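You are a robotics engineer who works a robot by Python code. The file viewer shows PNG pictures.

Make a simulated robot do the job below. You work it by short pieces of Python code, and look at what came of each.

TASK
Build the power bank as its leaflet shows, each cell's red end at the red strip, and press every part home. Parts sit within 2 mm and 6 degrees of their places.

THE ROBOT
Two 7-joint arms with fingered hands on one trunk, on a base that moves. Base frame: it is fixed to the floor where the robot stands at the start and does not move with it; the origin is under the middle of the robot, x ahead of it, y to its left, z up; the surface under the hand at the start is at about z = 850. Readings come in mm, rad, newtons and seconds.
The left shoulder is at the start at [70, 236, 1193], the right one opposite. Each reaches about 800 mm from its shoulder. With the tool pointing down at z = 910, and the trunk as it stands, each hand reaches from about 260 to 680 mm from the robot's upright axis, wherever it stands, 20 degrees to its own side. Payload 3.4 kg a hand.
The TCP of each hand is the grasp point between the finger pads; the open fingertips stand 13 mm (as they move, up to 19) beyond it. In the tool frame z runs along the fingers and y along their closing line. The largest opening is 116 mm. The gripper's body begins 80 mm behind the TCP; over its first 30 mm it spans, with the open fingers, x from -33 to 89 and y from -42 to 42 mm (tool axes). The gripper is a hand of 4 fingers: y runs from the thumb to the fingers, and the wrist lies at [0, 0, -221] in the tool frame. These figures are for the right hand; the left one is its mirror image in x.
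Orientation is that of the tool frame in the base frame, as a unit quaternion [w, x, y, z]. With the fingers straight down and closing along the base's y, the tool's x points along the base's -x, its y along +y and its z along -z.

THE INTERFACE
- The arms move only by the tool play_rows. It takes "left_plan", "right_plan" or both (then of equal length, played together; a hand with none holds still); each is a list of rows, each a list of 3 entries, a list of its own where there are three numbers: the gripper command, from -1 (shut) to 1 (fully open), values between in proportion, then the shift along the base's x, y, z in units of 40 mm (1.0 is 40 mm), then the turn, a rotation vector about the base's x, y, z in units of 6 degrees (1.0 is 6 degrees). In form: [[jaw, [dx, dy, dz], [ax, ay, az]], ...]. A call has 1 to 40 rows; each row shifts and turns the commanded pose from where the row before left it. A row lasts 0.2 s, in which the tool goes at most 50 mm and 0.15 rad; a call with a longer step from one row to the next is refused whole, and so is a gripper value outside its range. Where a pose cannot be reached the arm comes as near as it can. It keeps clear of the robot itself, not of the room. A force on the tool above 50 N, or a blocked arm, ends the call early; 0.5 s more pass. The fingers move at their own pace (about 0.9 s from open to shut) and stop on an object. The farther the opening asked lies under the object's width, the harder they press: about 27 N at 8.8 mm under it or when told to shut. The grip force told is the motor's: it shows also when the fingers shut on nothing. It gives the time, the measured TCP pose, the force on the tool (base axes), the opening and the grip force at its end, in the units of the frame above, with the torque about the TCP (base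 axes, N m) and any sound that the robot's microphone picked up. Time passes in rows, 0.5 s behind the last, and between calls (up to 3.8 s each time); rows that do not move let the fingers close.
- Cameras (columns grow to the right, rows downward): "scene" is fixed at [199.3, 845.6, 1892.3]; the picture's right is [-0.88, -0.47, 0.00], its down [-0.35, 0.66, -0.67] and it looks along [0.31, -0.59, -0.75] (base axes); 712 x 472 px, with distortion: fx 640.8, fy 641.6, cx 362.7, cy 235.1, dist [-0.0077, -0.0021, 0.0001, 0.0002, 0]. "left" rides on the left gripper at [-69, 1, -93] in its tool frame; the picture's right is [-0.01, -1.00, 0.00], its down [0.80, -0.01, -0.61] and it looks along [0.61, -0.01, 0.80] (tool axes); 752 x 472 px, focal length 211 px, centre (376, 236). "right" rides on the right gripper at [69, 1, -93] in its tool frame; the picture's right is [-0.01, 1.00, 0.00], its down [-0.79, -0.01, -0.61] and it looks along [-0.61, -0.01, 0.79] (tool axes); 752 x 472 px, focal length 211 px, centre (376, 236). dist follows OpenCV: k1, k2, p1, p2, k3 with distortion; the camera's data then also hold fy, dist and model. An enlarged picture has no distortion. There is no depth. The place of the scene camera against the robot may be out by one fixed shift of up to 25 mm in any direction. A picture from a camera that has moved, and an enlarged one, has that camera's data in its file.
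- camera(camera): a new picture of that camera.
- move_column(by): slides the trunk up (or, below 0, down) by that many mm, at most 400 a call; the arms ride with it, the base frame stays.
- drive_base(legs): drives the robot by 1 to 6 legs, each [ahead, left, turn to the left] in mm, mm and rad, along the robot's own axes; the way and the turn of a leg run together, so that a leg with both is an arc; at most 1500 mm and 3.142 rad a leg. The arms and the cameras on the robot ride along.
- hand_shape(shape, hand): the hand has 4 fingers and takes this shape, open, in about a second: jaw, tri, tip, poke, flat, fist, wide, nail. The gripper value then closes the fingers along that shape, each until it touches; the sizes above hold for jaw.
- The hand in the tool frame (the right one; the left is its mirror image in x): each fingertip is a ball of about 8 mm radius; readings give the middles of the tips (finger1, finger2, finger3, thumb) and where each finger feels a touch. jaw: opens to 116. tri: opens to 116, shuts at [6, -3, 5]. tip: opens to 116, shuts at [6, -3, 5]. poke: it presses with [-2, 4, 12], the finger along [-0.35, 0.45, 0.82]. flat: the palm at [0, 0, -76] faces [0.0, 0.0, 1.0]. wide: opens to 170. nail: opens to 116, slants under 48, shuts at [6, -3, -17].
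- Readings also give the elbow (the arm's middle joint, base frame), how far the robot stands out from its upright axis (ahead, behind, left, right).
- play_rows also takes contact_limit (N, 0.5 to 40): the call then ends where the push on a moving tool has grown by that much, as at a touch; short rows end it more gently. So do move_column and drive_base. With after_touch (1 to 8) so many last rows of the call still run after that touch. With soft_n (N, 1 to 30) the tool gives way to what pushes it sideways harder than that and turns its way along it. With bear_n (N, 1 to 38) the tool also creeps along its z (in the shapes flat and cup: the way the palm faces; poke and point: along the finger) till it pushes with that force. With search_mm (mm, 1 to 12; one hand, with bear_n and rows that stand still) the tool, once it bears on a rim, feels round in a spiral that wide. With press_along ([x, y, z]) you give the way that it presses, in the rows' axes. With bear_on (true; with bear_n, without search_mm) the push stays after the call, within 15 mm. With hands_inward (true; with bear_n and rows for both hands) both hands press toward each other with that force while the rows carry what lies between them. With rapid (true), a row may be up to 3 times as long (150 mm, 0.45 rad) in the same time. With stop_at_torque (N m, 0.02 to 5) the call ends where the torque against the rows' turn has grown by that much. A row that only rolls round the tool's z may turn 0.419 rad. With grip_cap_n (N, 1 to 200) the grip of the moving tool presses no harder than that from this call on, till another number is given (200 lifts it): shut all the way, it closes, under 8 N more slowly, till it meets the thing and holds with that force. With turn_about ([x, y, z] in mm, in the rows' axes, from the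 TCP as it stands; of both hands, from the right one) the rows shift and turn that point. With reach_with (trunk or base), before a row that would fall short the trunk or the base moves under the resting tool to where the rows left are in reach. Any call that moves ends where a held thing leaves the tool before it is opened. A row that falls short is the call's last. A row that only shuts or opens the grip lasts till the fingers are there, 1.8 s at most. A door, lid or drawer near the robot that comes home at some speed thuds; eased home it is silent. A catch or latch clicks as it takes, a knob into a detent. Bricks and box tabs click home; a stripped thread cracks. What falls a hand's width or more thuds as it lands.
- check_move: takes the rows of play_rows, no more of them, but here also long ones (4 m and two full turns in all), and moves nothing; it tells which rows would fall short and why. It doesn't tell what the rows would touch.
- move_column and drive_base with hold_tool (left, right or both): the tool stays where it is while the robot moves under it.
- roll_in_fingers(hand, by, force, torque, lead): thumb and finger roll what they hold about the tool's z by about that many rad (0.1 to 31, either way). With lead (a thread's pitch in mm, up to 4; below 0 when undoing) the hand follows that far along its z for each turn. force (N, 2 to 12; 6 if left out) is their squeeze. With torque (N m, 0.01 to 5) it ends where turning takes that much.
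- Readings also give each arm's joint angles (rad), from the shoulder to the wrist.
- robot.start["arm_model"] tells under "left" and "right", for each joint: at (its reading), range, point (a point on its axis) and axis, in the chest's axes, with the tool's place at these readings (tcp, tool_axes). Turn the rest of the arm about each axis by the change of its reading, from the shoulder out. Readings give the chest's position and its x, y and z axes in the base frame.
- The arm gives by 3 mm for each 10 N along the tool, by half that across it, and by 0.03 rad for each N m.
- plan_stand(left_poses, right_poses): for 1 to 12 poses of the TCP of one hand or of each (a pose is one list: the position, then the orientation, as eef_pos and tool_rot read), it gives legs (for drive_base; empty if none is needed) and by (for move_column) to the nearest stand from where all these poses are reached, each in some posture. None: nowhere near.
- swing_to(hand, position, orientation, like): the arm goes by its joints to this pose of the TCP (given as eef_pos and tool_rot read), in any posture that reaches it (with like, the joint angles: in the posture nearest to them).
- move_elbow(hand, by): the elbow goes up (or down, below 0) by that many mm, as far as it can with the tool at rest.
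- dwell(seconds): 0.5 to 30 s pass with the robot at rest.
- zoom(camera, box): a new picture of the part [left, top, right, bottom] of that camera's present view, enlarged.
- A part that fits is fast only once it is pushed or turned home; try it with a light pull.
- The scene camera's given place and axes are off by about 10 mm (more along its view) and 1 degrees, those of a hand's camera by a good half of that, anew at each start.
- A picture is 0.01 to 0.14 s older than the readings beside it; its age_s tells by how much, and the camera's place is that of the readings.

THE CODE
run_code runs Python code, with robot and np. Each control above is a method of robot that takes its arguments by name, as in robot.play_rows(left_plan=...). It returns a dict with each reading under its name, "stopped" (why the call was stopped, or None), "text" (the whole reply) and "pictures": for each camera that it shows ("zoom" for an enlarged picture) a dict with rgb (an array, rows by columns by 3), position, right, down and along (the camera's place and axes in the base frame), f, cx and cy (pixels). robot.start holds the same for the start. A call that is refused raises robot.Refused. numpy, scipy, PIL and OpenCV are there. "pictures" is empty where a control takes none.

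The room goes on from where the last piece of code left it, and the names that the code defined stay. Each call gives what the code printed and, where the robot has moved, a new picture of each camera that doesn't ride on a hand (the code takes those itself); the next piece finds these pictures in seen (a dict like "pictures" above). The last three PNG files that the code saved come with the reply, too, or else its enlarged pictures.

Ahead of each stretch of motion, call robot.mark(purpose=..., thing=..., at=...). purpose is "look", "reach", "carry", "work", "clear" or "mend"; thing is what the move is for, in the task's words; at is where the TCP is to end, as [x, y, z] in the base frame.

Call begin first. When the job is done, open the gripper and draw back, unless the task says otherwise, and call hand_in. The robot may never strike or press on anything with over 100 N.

Request:
begin()

```text
The code runs in /workdir/runs/start0.
time: 0.0
left_eef_pos: [503.7, 240.4, 1083.5]
left_tool_rot: [0.0, 0.0, 1.0, 0.0]
left_contact_force: [-0.9, 0.2, 0.1]
left_moment: [-0.01, 0.0, 0.0]
left_opening: 115.8
left_grip_force: 0.1
left_shape: jaw
left_fingertips: [[-19.4, 65.9, 4.9], [18.7, 66.4, 5.1], [19.0, -66.2, 4.9], [-19.4, -66.1, 4.8]]
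left_joint angles: [1.529, 0.813, -1.164, 1.595, -1.593, 1.946, -0.799]
left_elbow: [277.3, 415.9, 1196.7]
right_eef_pos: [561.5, -95.4, 1099.8]
right_tool_rot: [-0.001, 0.0, 1.0, 0.0]
right_contact_force: [0.4, -0.2, 0.0]
right_moment: [-0.01, 0.0, 0.01]
right_opening: 115.8
right_grip_force: 0.0
right_shape: jaw
right_fingertips: [[19.2, 65.8, 5.3], [-18.5, 65.8, 4.8], [-19.7, -65.7, 5.6], [18.3, -65.9, 5.5]]
right_joint angles: [1.642, 0.278, -1.237, 1.096, -1.676, 1.915, 2.382]
right_elbow: [336.9, -286.3, 1218.8]
trunk travel left (down, up): [-700.0, 240.0]
robot x, y, heading: [2.3, 0.2, -0.0]
stands out: [612.0, 263.0, 491.0, 359.0]
chest position: [4.4, 1.1, 1193.7]
chest axes: [[1.0, 0.0, -0.0034], [0.0, 1.0, -0.0006], [0.0034, 0.0006, 1.0]]
at 0 s; pictures: scene
```

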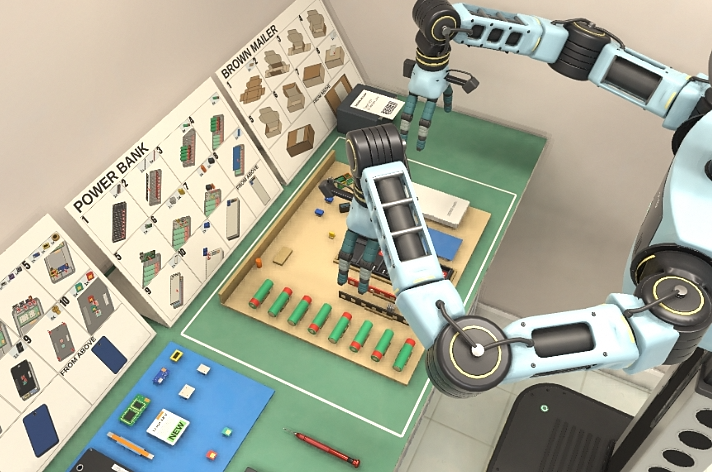

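```python
from PIL import Image
import cv2, json
def save(p,name,scale=1):
    im=Image.fromarray(p['rgb'] if isinstance(p,dict) else p)
    if scale!=1: im=im.resize((int(im.width*scale),int(im.height*scale)),Image.LANCZOS)
    im.save(name)
print(robot.start.keys())
z=robot.zoom(camera='scene',box=[60,70,290,330]); print(z.keys()); print(z['text']); save(z['pictures']['zoom'],'z1.png')
l=robot.camera(camera='left'); save(l['pictures']['left'],'l.png',1.5)
r=robot.camera(camera='right'); save(r['pictures']['right'],'r.png',1.5)
print({k:v for k,v in l['pictures']['left'].items() if k!='rgb'})
print({k:v for k,v in robot.start['pictures']['scene'].items() if k!='rgb'})
```

```text
dict_keys(['stopped', 'text', 'time', 'left_eef_pos', 'left_tool_rot', 'left_contact_force', 'left_moment', 'left_opening', 'left_grip_force', 'left_shape', 'left_fingertips', 'left_joint angles', 'left_elbow', 'right_eef_pos', 'right_tool_rot', 'right_contact_force', 'right_moment', 'right_opening', 'right_grip_force', 'right_shape', 'right_fingertips', 'right_joint angles', 'right_elbow', 'trunk travel left (down, up)', 'robot x, y, heading', 'stands out', 'chest position', 'chest axes', 'pictures', 'arm_model'])
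dict_keys(['stopped', 'text', '1.82 times; it has an f, cx and cy of its own', 'pictures'])
1.82 times; it has an f, cx and cy of its own
{'position': array([ 572.6,  241.8, 1176.6]), 'right': array([ 0.0091, -1.    , -0.0018]), 'down': array([-0.7936, -0.0084,  0.6083]), 'along': array([-0.6083, -0.0041, -0.7936]), 'f': 211.0, 'cx': 376.0, 'cy': 236.0, 'age_s': 0.02}
{'position': array([ 199.3,  845.6, 1892.3]), 'right': array([-0.8839, -0.4677,  0.    ]), 'down': array([-0.3489,  0.6593, -0.666 ]), 'along': array([ 0.3115, -0.5886, -0.746 ]), 'f': 640.8, 'cx': 362.7, 'cy': 235.1, 'fy': 641.6, 'dist': array([-0.0077, -0.0021,  0.0001,  0.0002,  0.    ]), 'model': 'radial', 'age_s': 0.031}
at 0 s; pictures: z1.png, l.png, r.png
```

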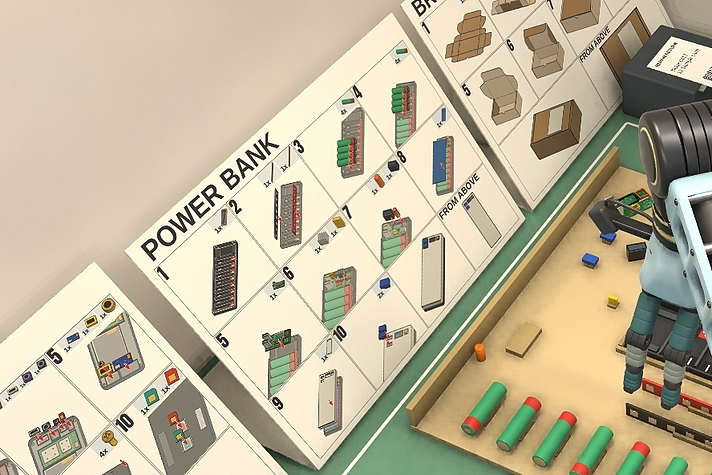

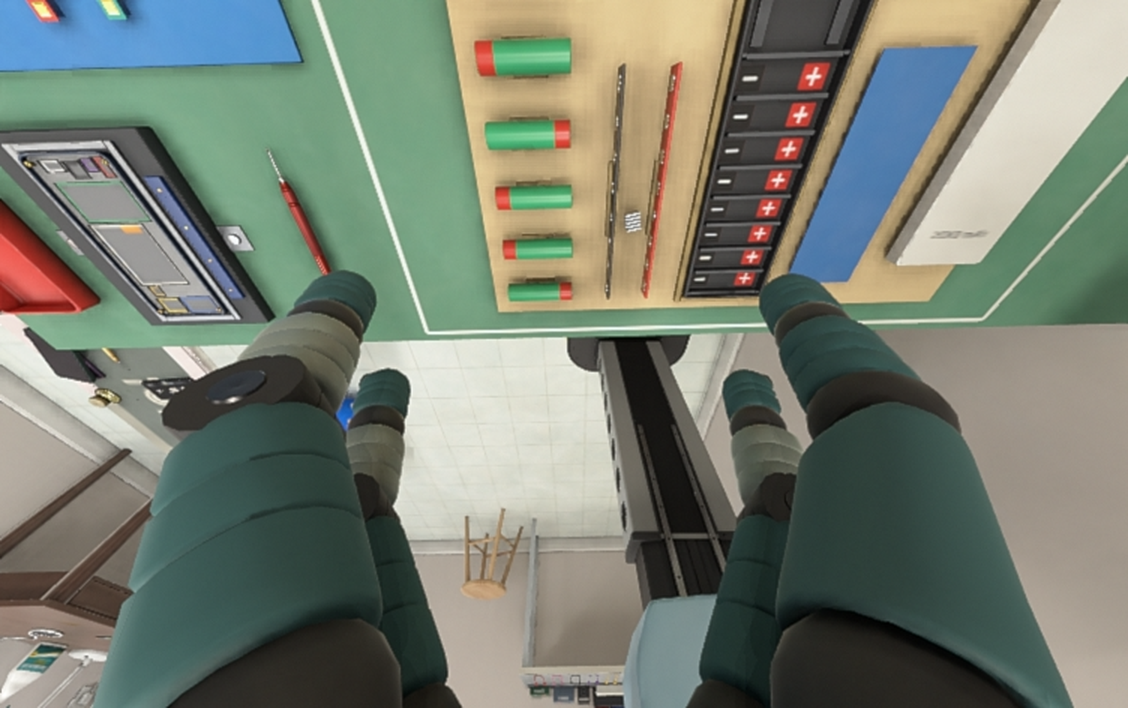

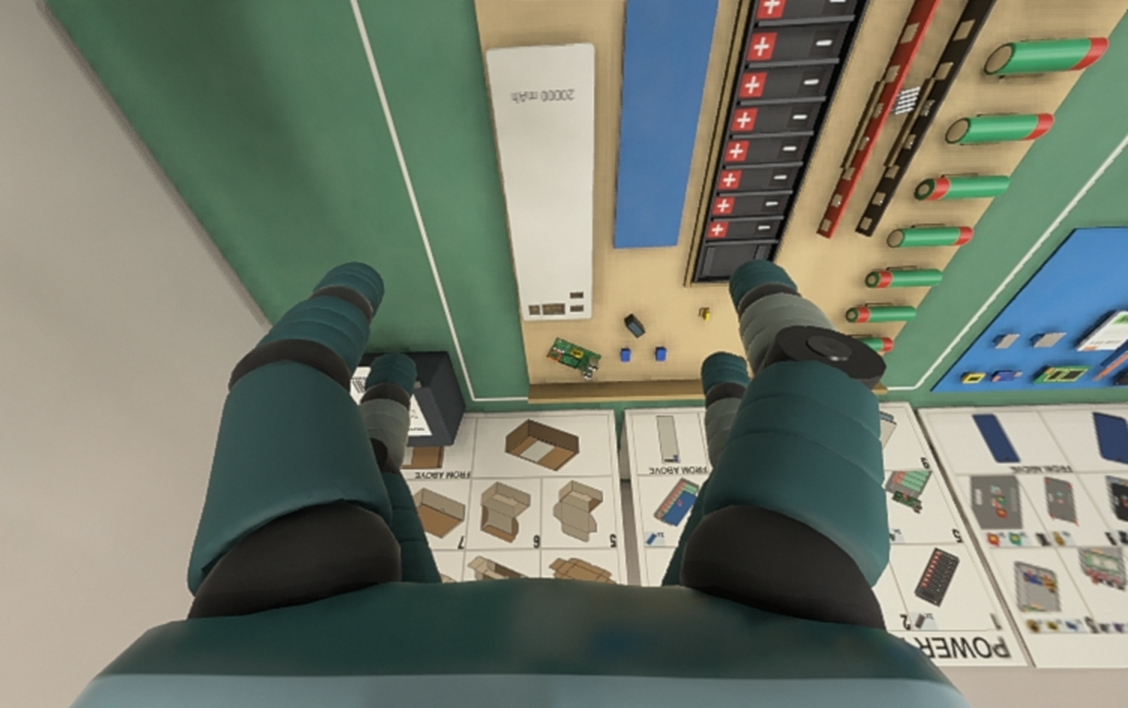

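```python
def zoom(cam,box,name=None,scale=1):
    z=robot.zoom(camera=cam,box=[int(b) for b in box]); p=z['pictures']['zoom']
    if name: save(p,name,scale)
    return p
p=zoom('scene',[85,165,175,255],'z1.png',1.8); print(p['rgb'].shape,p['f'])
p=zoom('scene',[135,130,225,220],'z2.png',1.8)
p=zoom('scene',[175,90,265,180],'z3.png',1.8)
```

```text
(475, 712, 3) 3379.0
at 0 s; pictures: z1.png, z2.png, z3.png
```

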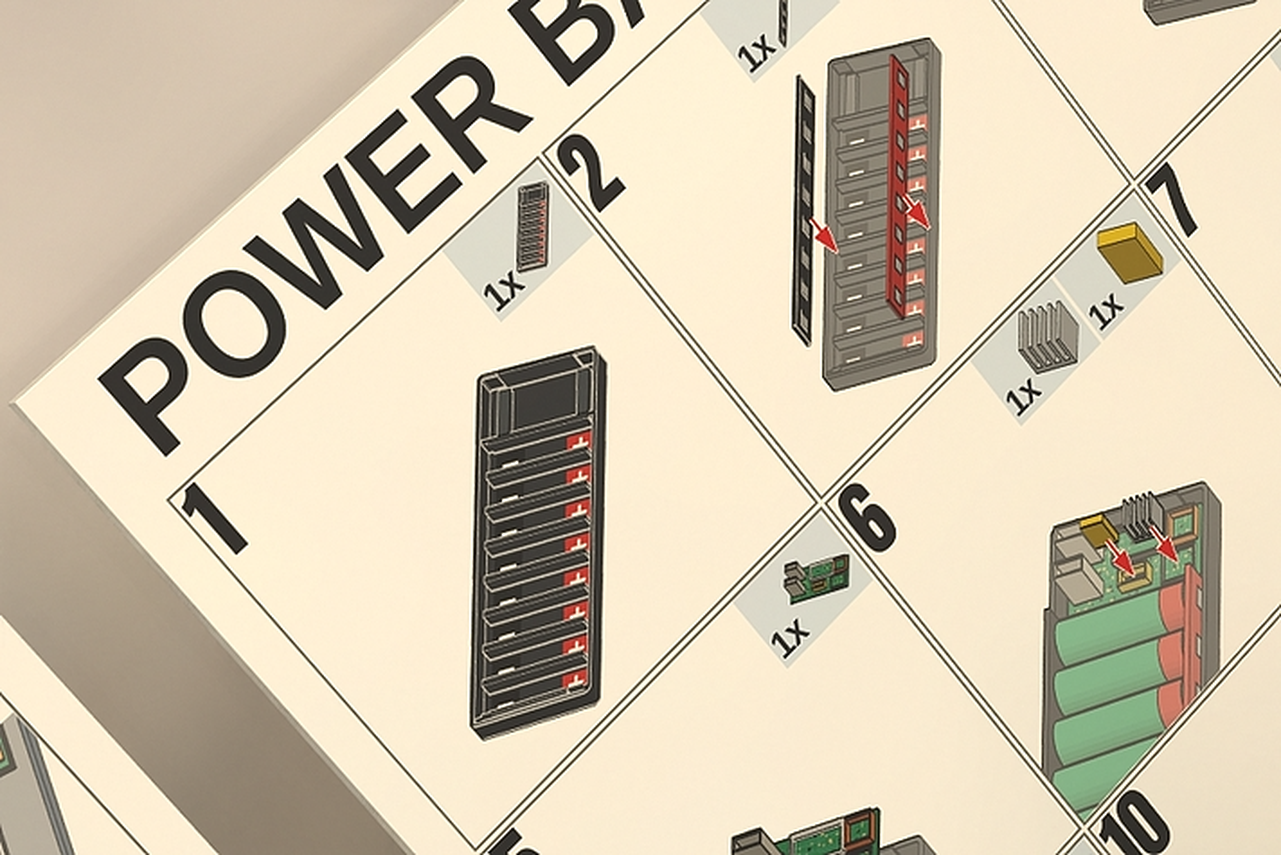

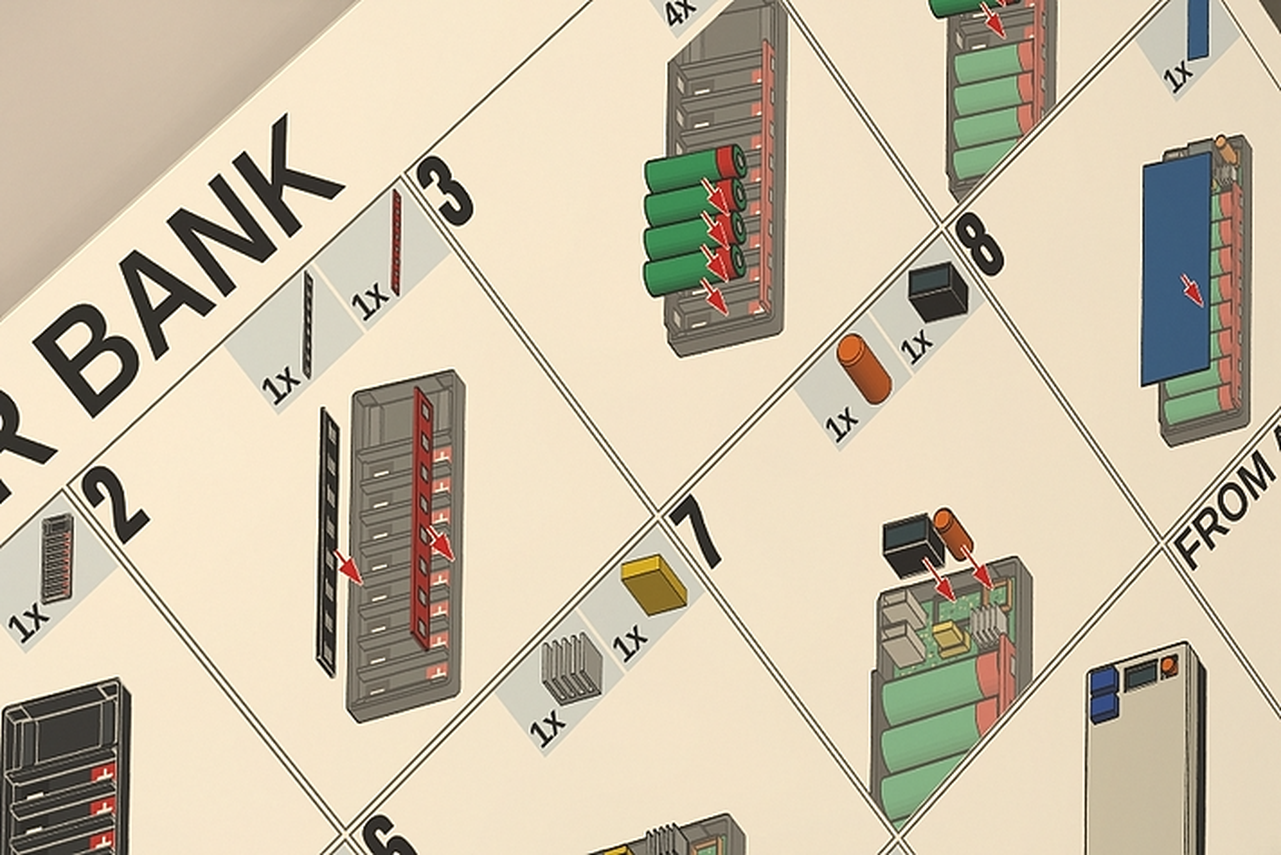

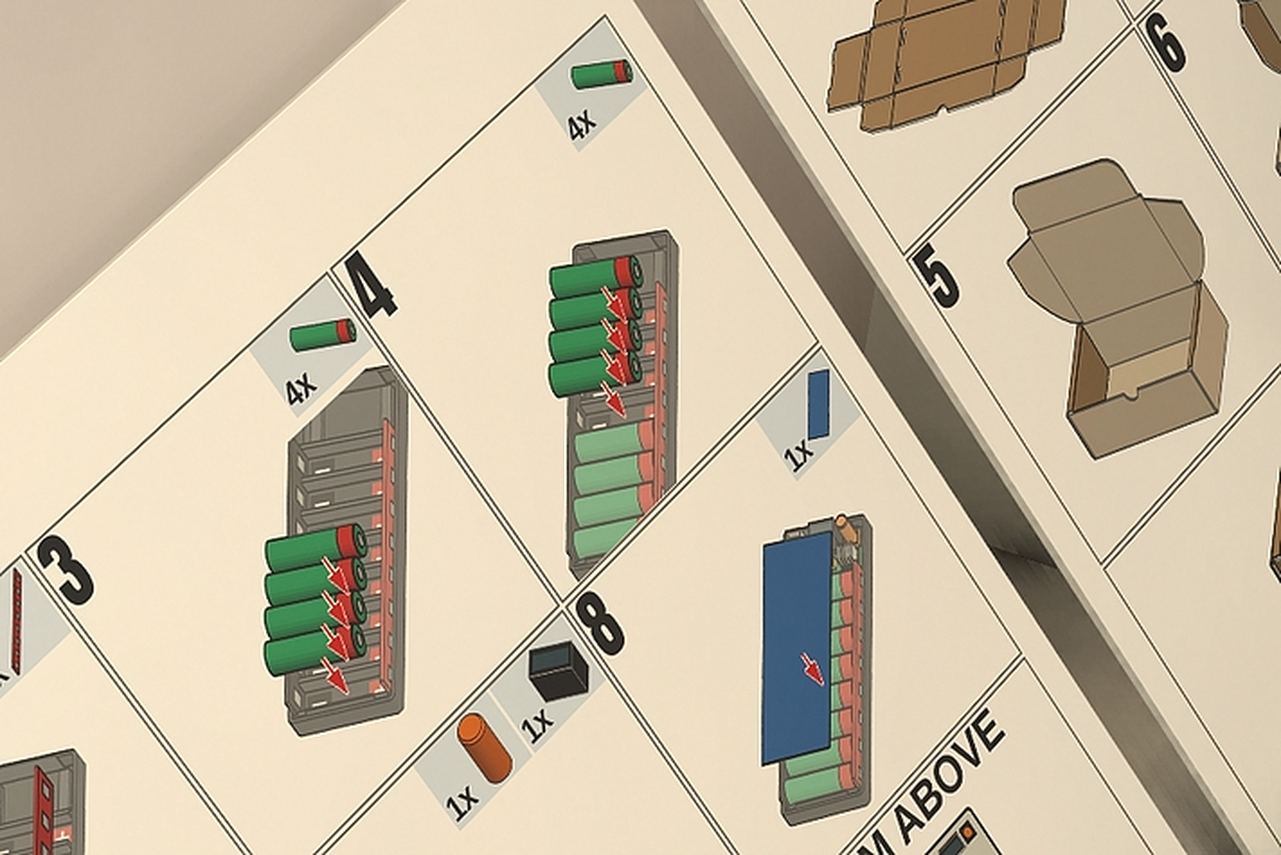

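```python
p=zoom('scene',[125,235,205,315],'z1.png',1.8); print(p['rgb'].shape,p['f'])
p=zoom('scene',[175,205,255,285],'z2.png',1.8)
p=zoom('scene',[205,165,285,245],'z3.png',1.8)
```

```text
(475, 712, 3) 3801.9
at 0 s; pictures: z1.png, z2.png, z3.png
```

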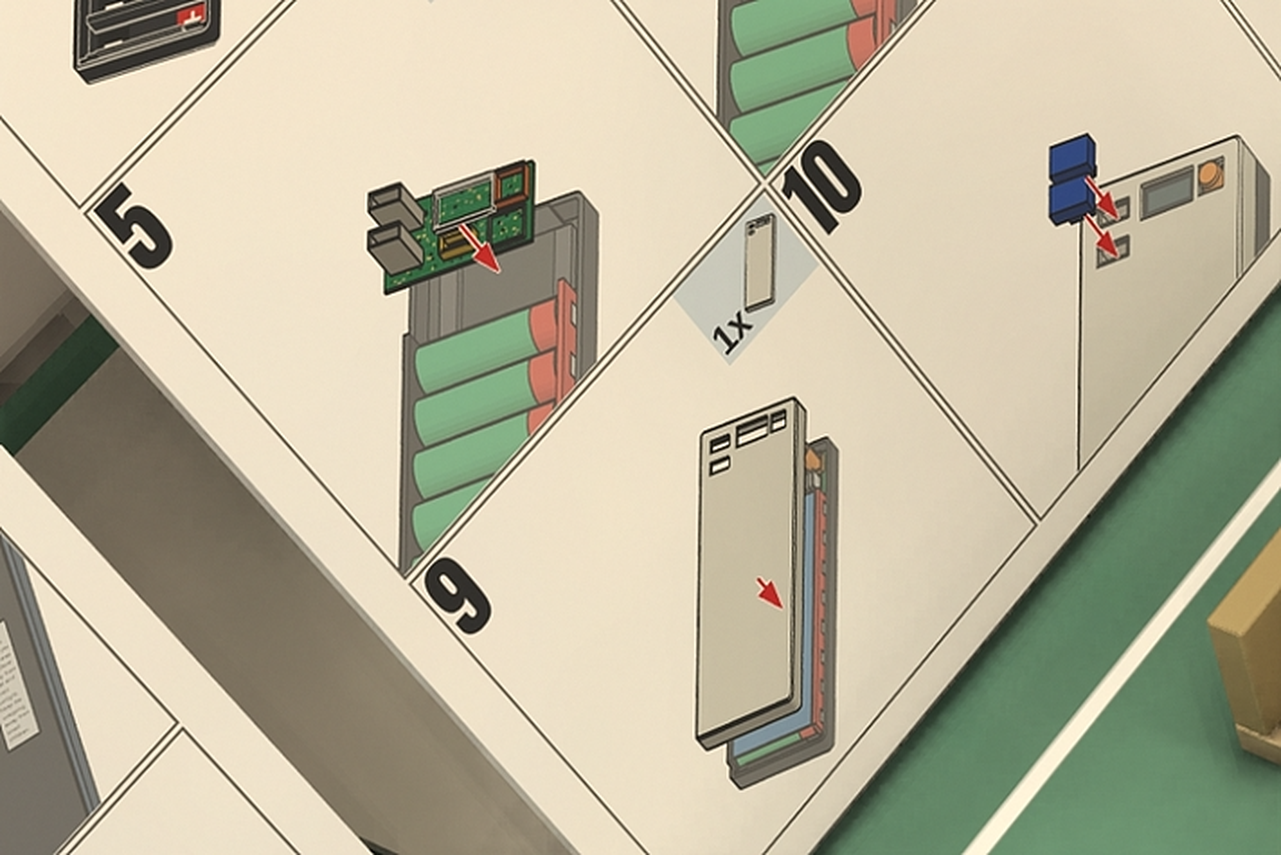

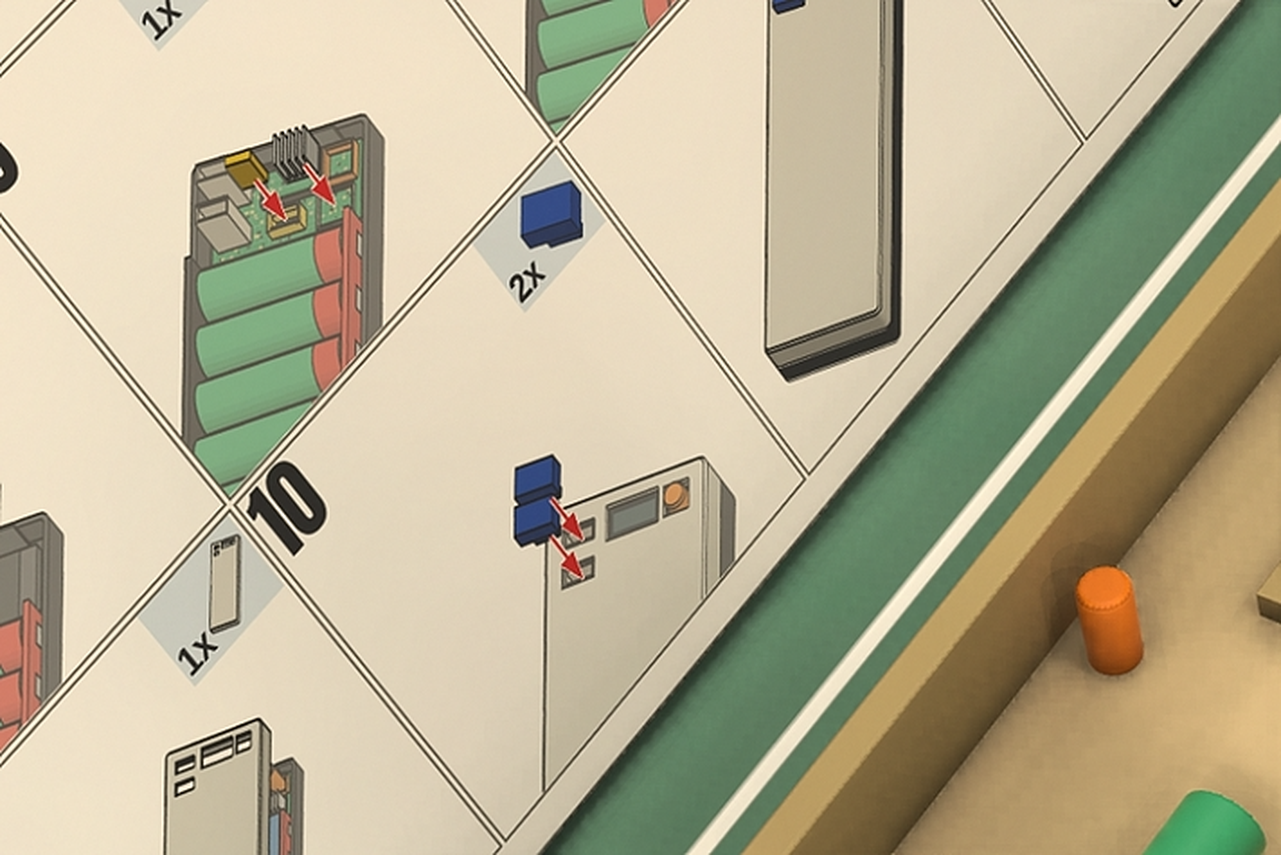

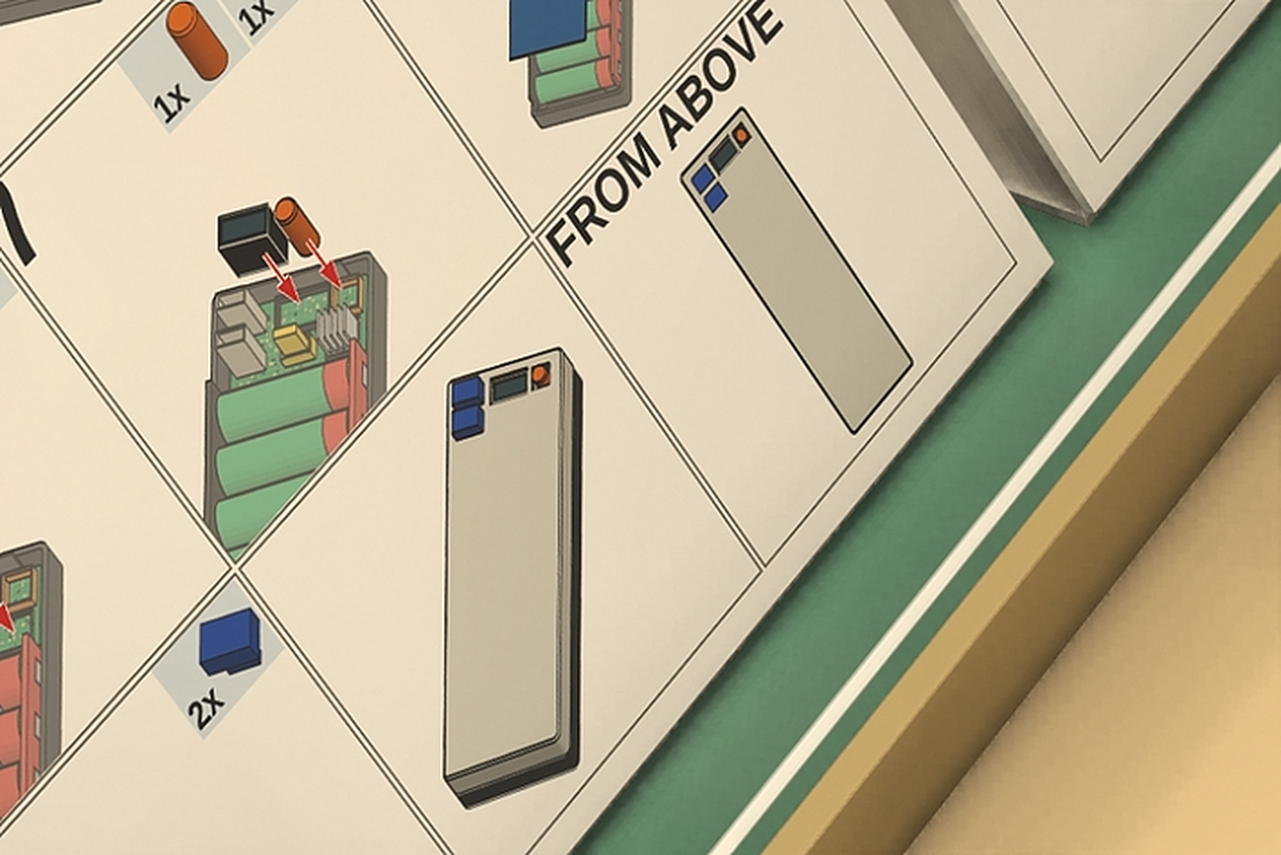

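```python
p=zoom('scene',[210,140,500,400],'z1.png',1.8); print(p['rgb'].shape,p['f'])
p=zoom('scene',[240,200,360,290],'z2.png',1.8)
p=zoom('scene',[300,150,400,230],'z3.png',1.8)
```

```text
(475, 712, 3) 1170.1
at 0 s; pictures: z1.png, z2.png, z3.png
```

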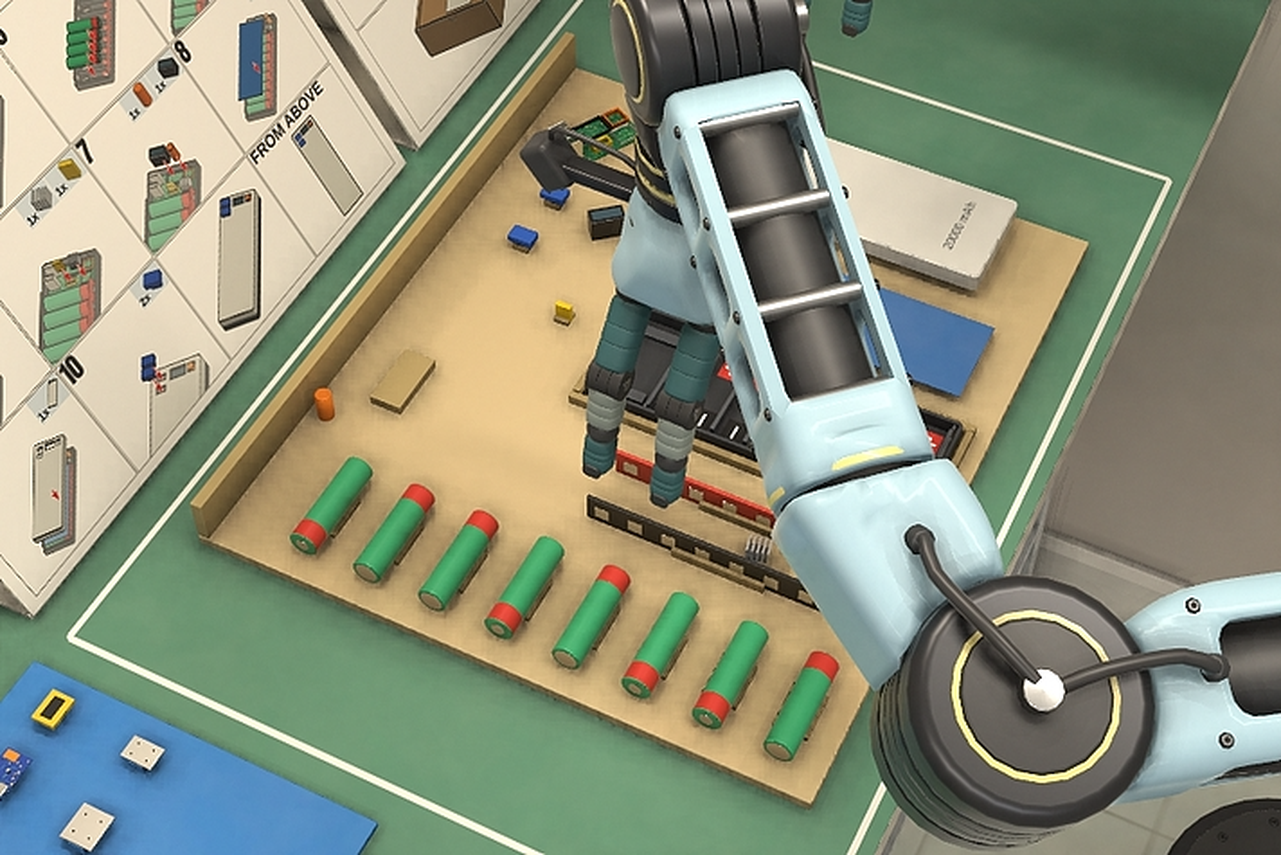

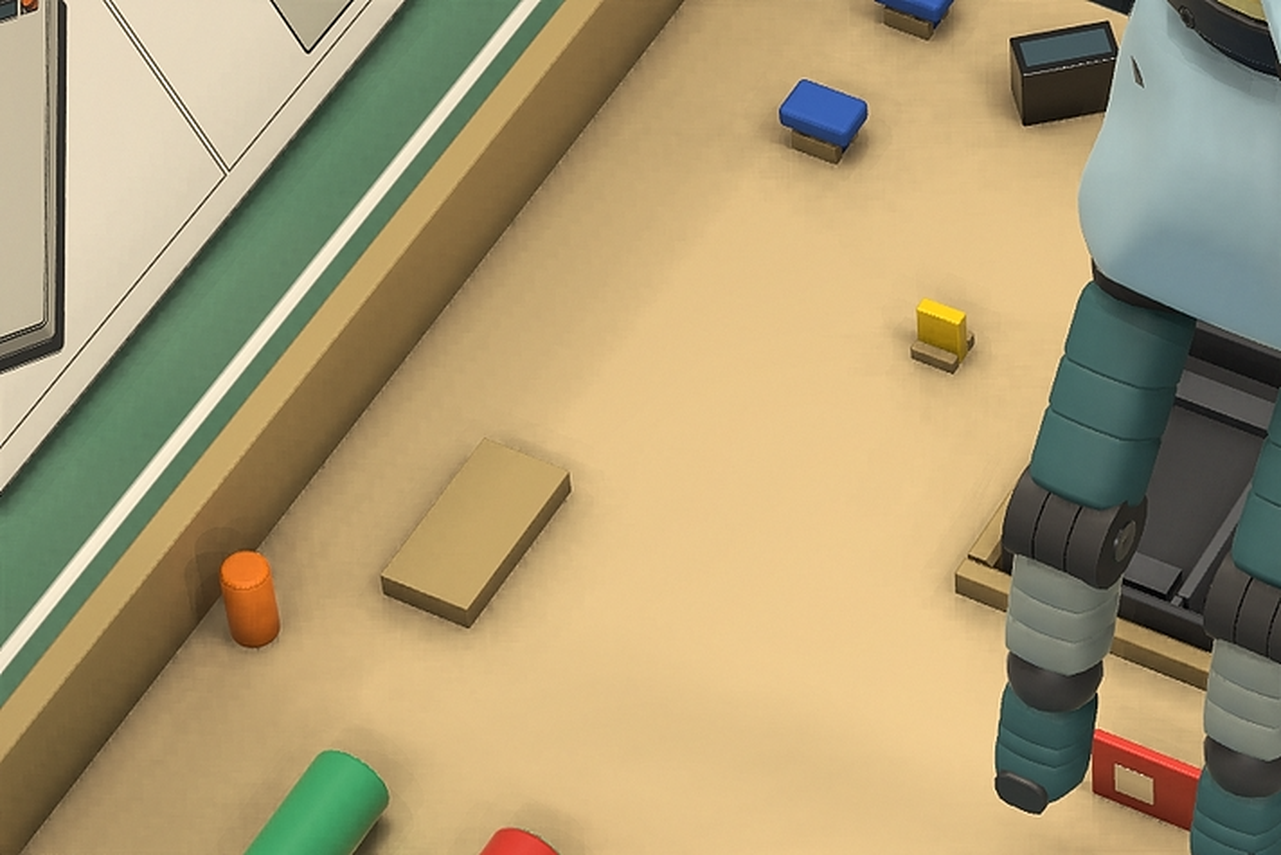

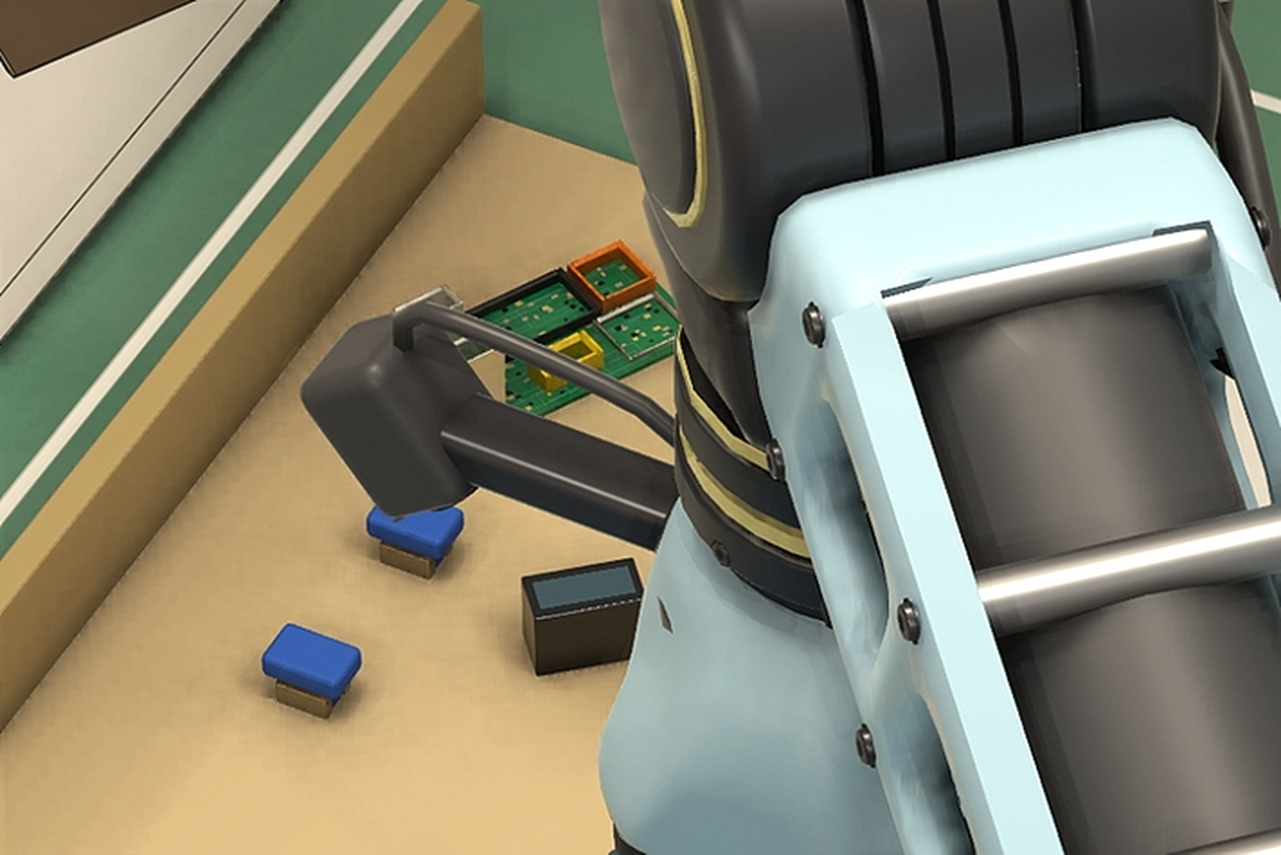

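```python
p=zoom('left',[290,0,590,220],'z1.png',1.8); print(p['rgb'].shape,p['f'])
p=zoom('right',[330,170,500,280],'z2.png',1.8)
p=zoom('right',[440,0,740,240],'z3.png',1.8)
```

```text
(472, 752, 3) 452.7
at 0 s; pictures: z1.png, z2.png, z3.png
```

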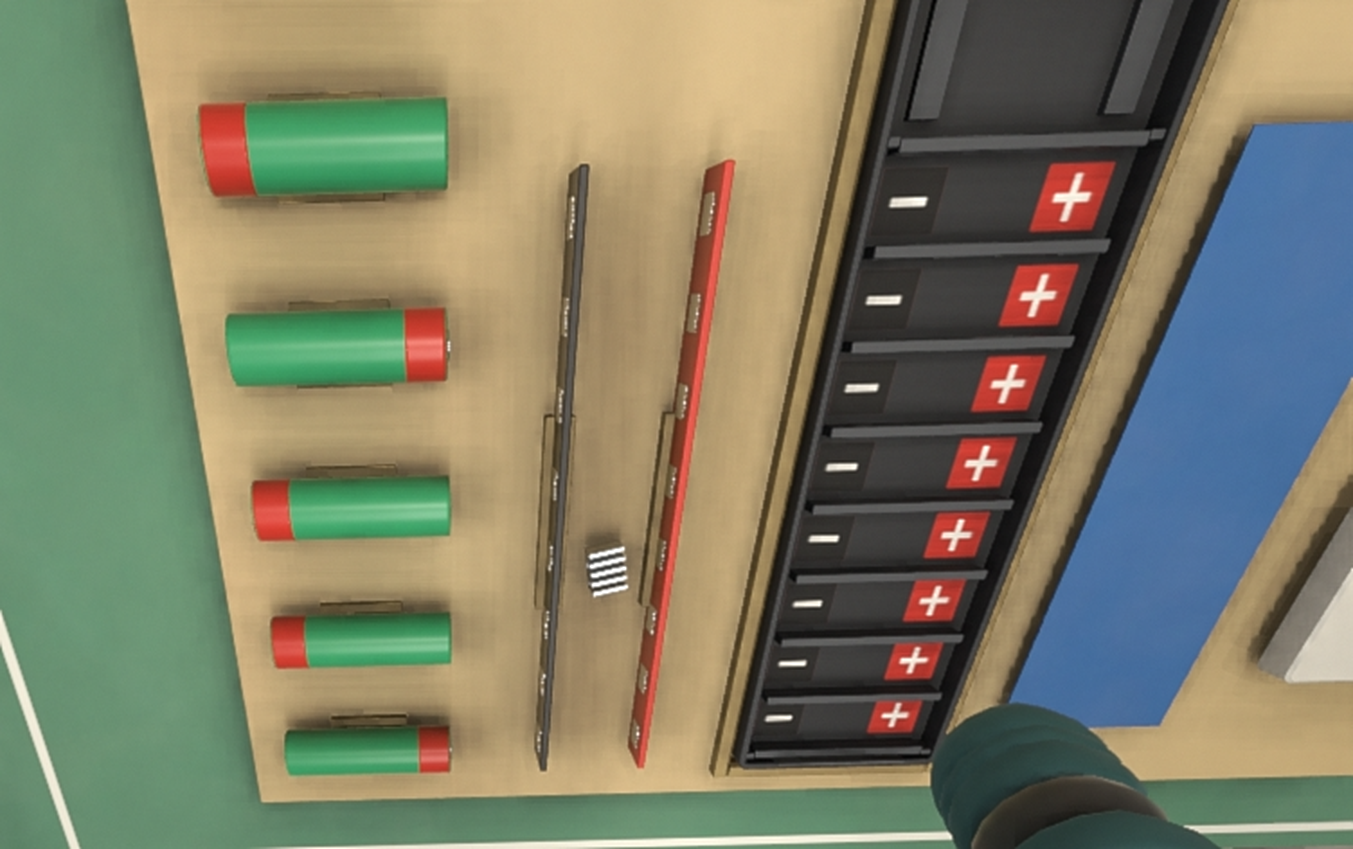

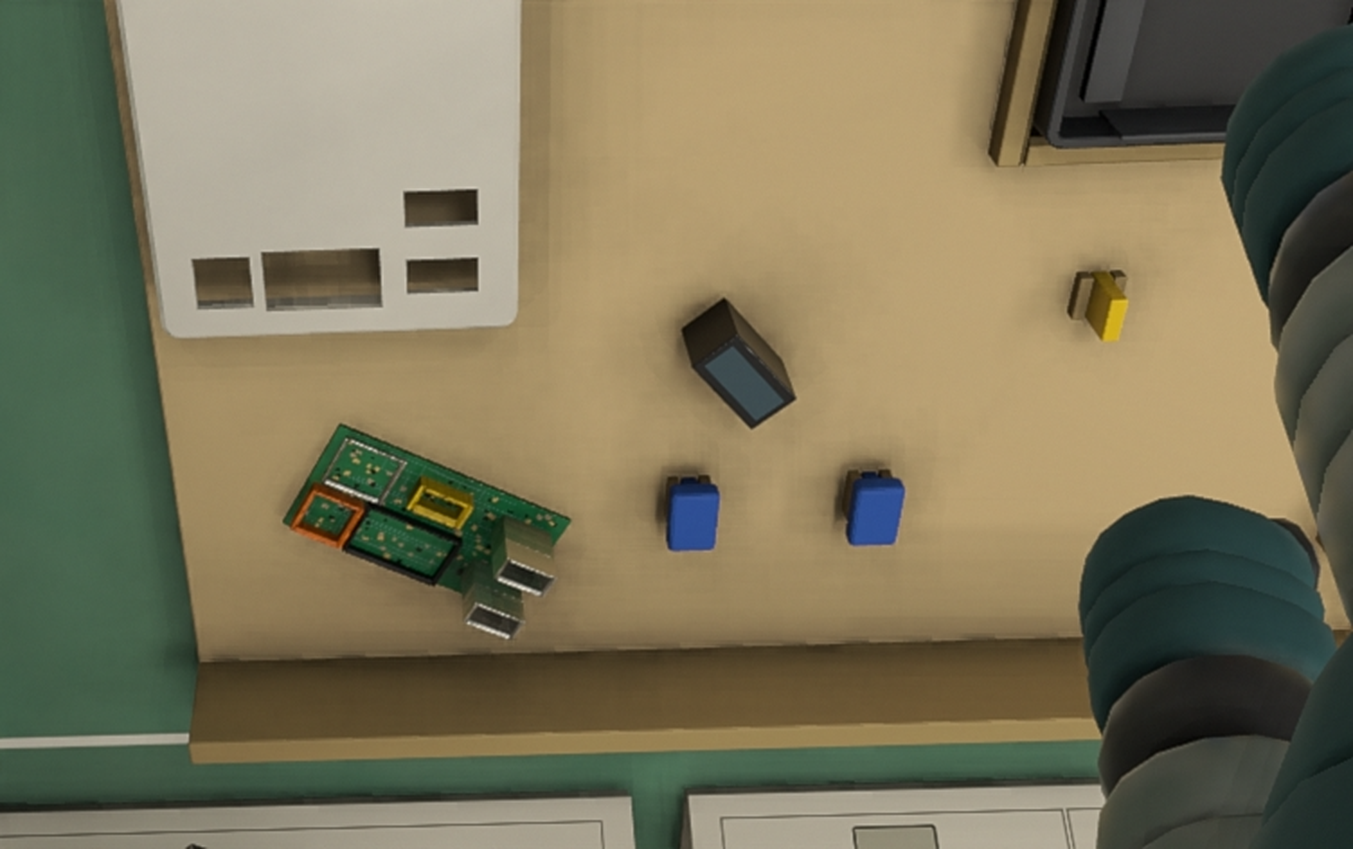

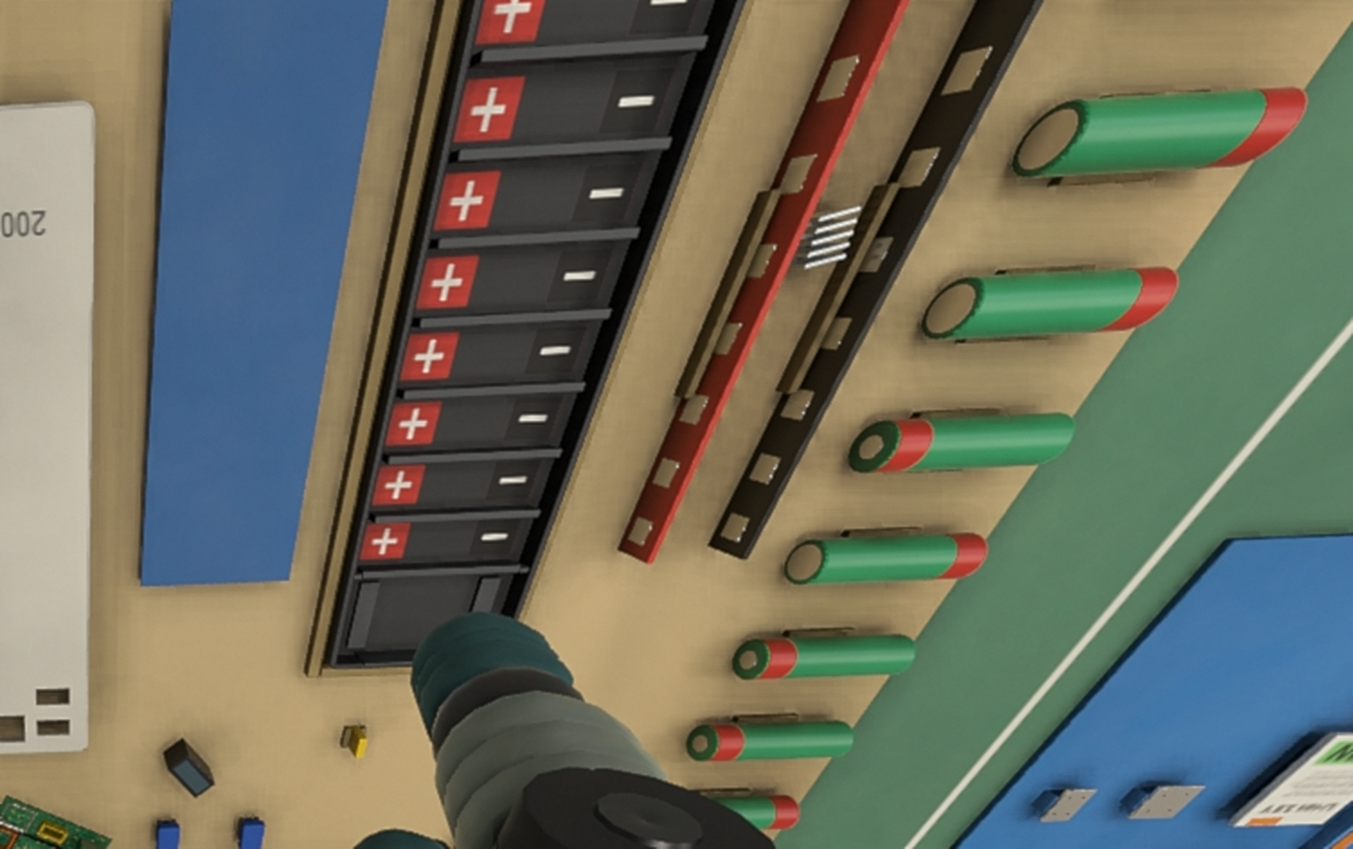

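```python
print({k:v for k,v in p.items() if k!='rgb'})
print(robot.start['text'])
print(json.dumps(robot.start['arm_model'],default=lambda a:np.array(a).tolist()))
import os; print(os.getcwd(), os.listdir('.'))
import time
```

```text
{'position': array([ 492.9,  -94.5, 1192.5]), 'right': array([ 1.02e-02,  1.00e+00, -8.00e-04]), 'down': array([ 0.7965, -0.0076,  0.6046]), 'along': array([ 0.6045, -0.0068, -0.7966]), 'f': 415.0, 'cx': 12.5, 'cy': 464.1, 'age_s': 0.05}
time: 0.0
left_eef_pos: [503.7, 240.4, 1083.5]
left_tool_rot: [0.0, 0.0, 1.0, 0.0]
left_contact_force: [-0.9, 0.2, 0.1]
left_moment: [-0.01, 0.0, 0.0]
left_opening: 115.8
left_grip_force: 0.1
left_shape: jaw
left_fingertips: [[-19.4, 65.9, 4.9], [18.7, 66.4, 5.1], [19.0, -66.2, 4.9], [-19.4, -66.1, 4.8]]
left_joint angles: [1.529, 0.813, -1.164, 1.595, -1.593, 1.946, -0.799]
left_elbow: [277.3, 415.9, 1196.7]
right_eef_pos: [561.5, -95.4, 1099.8]
right_tool_rot: [-0.001, 0.0, 1.0, 0.0]
right_contact_force: [0.4, -0.2, 0.0]
right_moment: [-0.01, 0.0, 0.01]
right_opening: 115.8
right_grip_force: 0.0
right_shape: jaw
right_fingertips: [[19.2, 65.8, 5.3], [-18.5, 65.8, 4.8], [-19.7, -65.7, 5.6], [18.3, -65.9, 5.5]]
right_joint angles: [1.642, 0.278, -1.237, 1.096, -1.676, 1.915, 2.382]
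right_elbow: [336.9, -286.3, 1218.8]
trunk travel left (down, up): [-700.0, 240.0]
robot x, y, heading: [2.3, 0.2, -0.0]
stands out: [612.0, 263.0, 491.0, 359.0]
chest position: [4.4, 1.1, 1193.7]
chest axes: [[1.0, 0.0, -0.0034], [0.0, 1.0, -0.0006], [0.0034, 0.0006, 1.0]]
{"left": {"at": [1.52873, 0.8128, -1.16413, 1.59471, -1.59401, 1.94569, -0.79936], "range": [[-1.15192, 2.96706], [-0.40143, 2.56563], [-2.56563, 2.56563], [0.03491, 2.51327], [-2.86234, 2.86234], [-2.00713, 2.00713], [-3.00197, 3.00197]], "point": [[65.9, 168.4, 0.4], [65.9, 235.3, 0.5], [122.3, 294.9, -1.7], [273.3, 415.8, 3.9], [358.1, 373.2, 39.3], [495.4, 239.3, 115.6], [495.7, 239.4, 60.6]], "axis": [[0.0, -1.0, -0.0006], [0.0386, -0.0006, 0.9993], [-0.6869, -0.7263, 0.0261], [0.2516, -0.2713, -0.929], [-0.6652, 0.6487, -0.3696], [0.6969, 0.7171, 0.0043], [-0.0056, -0.0006, 1.0]], "slides": [false, false, false, false, false, false, false], "tcp": [496.6, 239.5, -105.8], "tool_axes": [[-1.0, -0.0003, -0.0056], [-0.0003, 1.0, 0.0006], [0.0056, 0.0006, -1.0]]}, "right": {"at": [1.64288, 0.27768, -1.23761, 1.09554, -1.67499, 1.91428, 2.38237], "range": [[-1.15192, 2.96706], [-0.40143, 2.56563], [-2.56563, 2.56563], [0.03491, 2.51327], [-2.86234, 2.86234], [-2.00713, 2.00713], [-3.00197, 3.00197]], "point": [[65.9, -170.0, 0.2], [65.9, -236.9, 0.2], [144.6, -259.4, 6.1], [334.9, -285.8, 29.9], [419.1, -238.4, 60.3], [552.5, -97.6, 130.6], [552.8, -97.6, 75.6]], "axis": [[0.0, -1.0, -0.0006], [0.0753, 0.0006, -0.9972], [0.959, -0.2742, 0.0723], [-0.1606, -0.3151, 0.9354], [0.6466, 0.6824, 0.3409], [-0.7249, 0.6888, -0.0037], [0.0057, 0.0007, -1.0]], "slides": [false, false, false, false, false, false, false], "tcp": [553.8, -97.5, -90.8], "tool_axes": [[-1.0, 0.0007, -0.0057], [0.0007, 1.0, 0.0007],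 [0.0057, 0.0007, -1.0]]}}
/workdir/runs/start0 ['now.json', '.link', 'r.png', '.new', '.mark', '.shown', 'z3.png', 'z1.png', 'l.png', 'printed.txt', 'pics', 'z2.png']
at 0 s; pictures: none, as the robot has not moved
```

```python
from scipy.spatial.transform import Rotation as Rot
from PIL import ImageDraw
def camR(p): return np.array([p['right'],p['down'],p['along']],float)  # rows
def proj(p,X):
    X=np.asarray(X,float); c=(X-p['position'])@camR(p).T
    return np.stack([p['f']*c[...,0]/c[...,2]+p['cx'],p['f']*c[...,1]/c[...,2]+p['cy']],-1)
def ray(p,u,v):
    d=np.array([(u-p['cx'])/p['f'],(v-p['cy'])/p['f'],1.0])@camR(p); return d/np.linalg.norm(d)
def onz(p,u,v,z):
    d=ray(p,u,v); return p['position']+d*(z-p['position'][2])/d[2]
CAMF={'left':(211,376,236,752,472),'right':(211,376,236,752,472),'scene':(640.8,362.7,235.1,712,472)}
def mosaic(cam,box,s=4):
    f0,cx0,cy0,W,H=CAMF[cam]
    x0,y0,x1,y1=box
    w=int((x1-x0)*s);h=int((y1-y0)*s)
    out=np.zeros((h,w,3),np.float32); wt=np.zeros((h,w),np.float32)
    F=f0*s; CX=(cx0-x0)*s; CY=(cy0-y0)*s
    tw=W/s; th=H/s
    nx=max(1,int(np.ceil((x1-x0-8)/(tw-8)))); ny=max(1,int(np.ceil((y1-y0-8)/(th-8))))
    for xs in np.linspace(x0,max(x0,x1-tw),nx):
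        for ys in np.linspace(y0,max(y0,y1-th),ny):
            xs_=min(xs,W-tw); ys_=min(ys,H-th)
            q=zoom(cam,[round(xs_),round(ys_),round(xs_+tw),round(ys_+th)])
            k=F/q['f']
            # pixel centres: continuous coords u (edge origin)
            M=np.array([[k,0,CX-k*q['cx']+0.5*k-0.5],[0,k,CY-k*q['cy']+0.5*k-0.5]])
            im=cv2.warpAffine(q['rgb'].astype(np.float32),M,(w,h),flags=cv2.INTER_CUBIC,borderMode=cv2.BORDER_REPLICATE)
            m=np.zeros(q['rgb'].shape[:2],np.float32); m[2:-2,2:-2]=1
            m=cv2.distanceTransform(m.astype(np.uint8),cv2.DIST_L2,3)+1e-3
            m=cv2.warpAffine(m,M,(w,h))
            out+=im*m[...,None]; wt+=m
    out=np.clip(out/np.maximum(wt,1e-6)[...,None],0,255).astype(np.uint8)
    return dict(rgb=out,position=np.array(q['position']),right=q['right'],down=q['down'],along=q['along'],f=F,cx=CX,cy=CY,cam=cam)
def ortho(p,xr,yr,z,res=0.5,name=None,grid=10,pts=None,gain=1.0):
    # image up = +x, left = +y
    xs=np.arange(xr[1],xr[0],-res)-res/2; ys=np.arange(yr[1],yr[0],-res)-res/2
    Y,X=np.meshgrid(ys,xs); P=np.stack([X,Y,np.full_like(X,z)],-1)
    uv=proj(p,P).astype(np.float32)-0.5
    im=cv2.remap(p['rgb'],uv[...,0],uv[...,1],cv2.INTER_CUBIC)
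    if gain!=1: im=(255*(im/255.)**(1/gain)).astype(np.uint8)
    I=Image.fromarray(im); d=ImageDraw.Draw(I,'RGBA')
    if grid:
        for x in np.arange(np.ceil(xr[0]/grid)*grid,xr[1],grid):
            v=(xr[1]-x)/res; d.line([(0,v),(I.width,v)],fill=(0,255,255,50)); d.text((1,v-5),'%d'%x,fill=(255,255,0,255))
        for y in np.arange(np.ceil(yr[0]/grid)*grid,yr[1],grid):
            u=(yr[1]-y)/res; d.line([(u,0),(u,I.height)],fill=(0,255,255,50)); d.text((u-8,1),'%d'%y,fill=(255,255,0,255))
    if pts is not None:
        for q in pts:
            u=(yr[1]-q[1])/res; v=(xr[1]-q[0])/res; d.line([(u-5,v),(u+5,v)],fill=(255,0,255,255)); d.line([(u,v-5),(u,v+5)],fill=(255,0,255,255))
    if name: I.save(name)
    return np.array(I)
S0=mosaic('scene',[200,130,520,420],5)
L0=mosaic('left',[280,0,752,230],4)
R0=mosaic('right',[300,0,752,290],4)
ortho(S0,[260,760],[-180,340],856,0.45,'z1.png',20)
ortho(L0,[260,760],[-180,340],856,0.45,'z2.png',20)
ortho(R0,[260,860],[-180,340],856,0.45,'z3.png',20)
```

```text
at 0 s; pictures: z1.png, z2.png, z3.png
```

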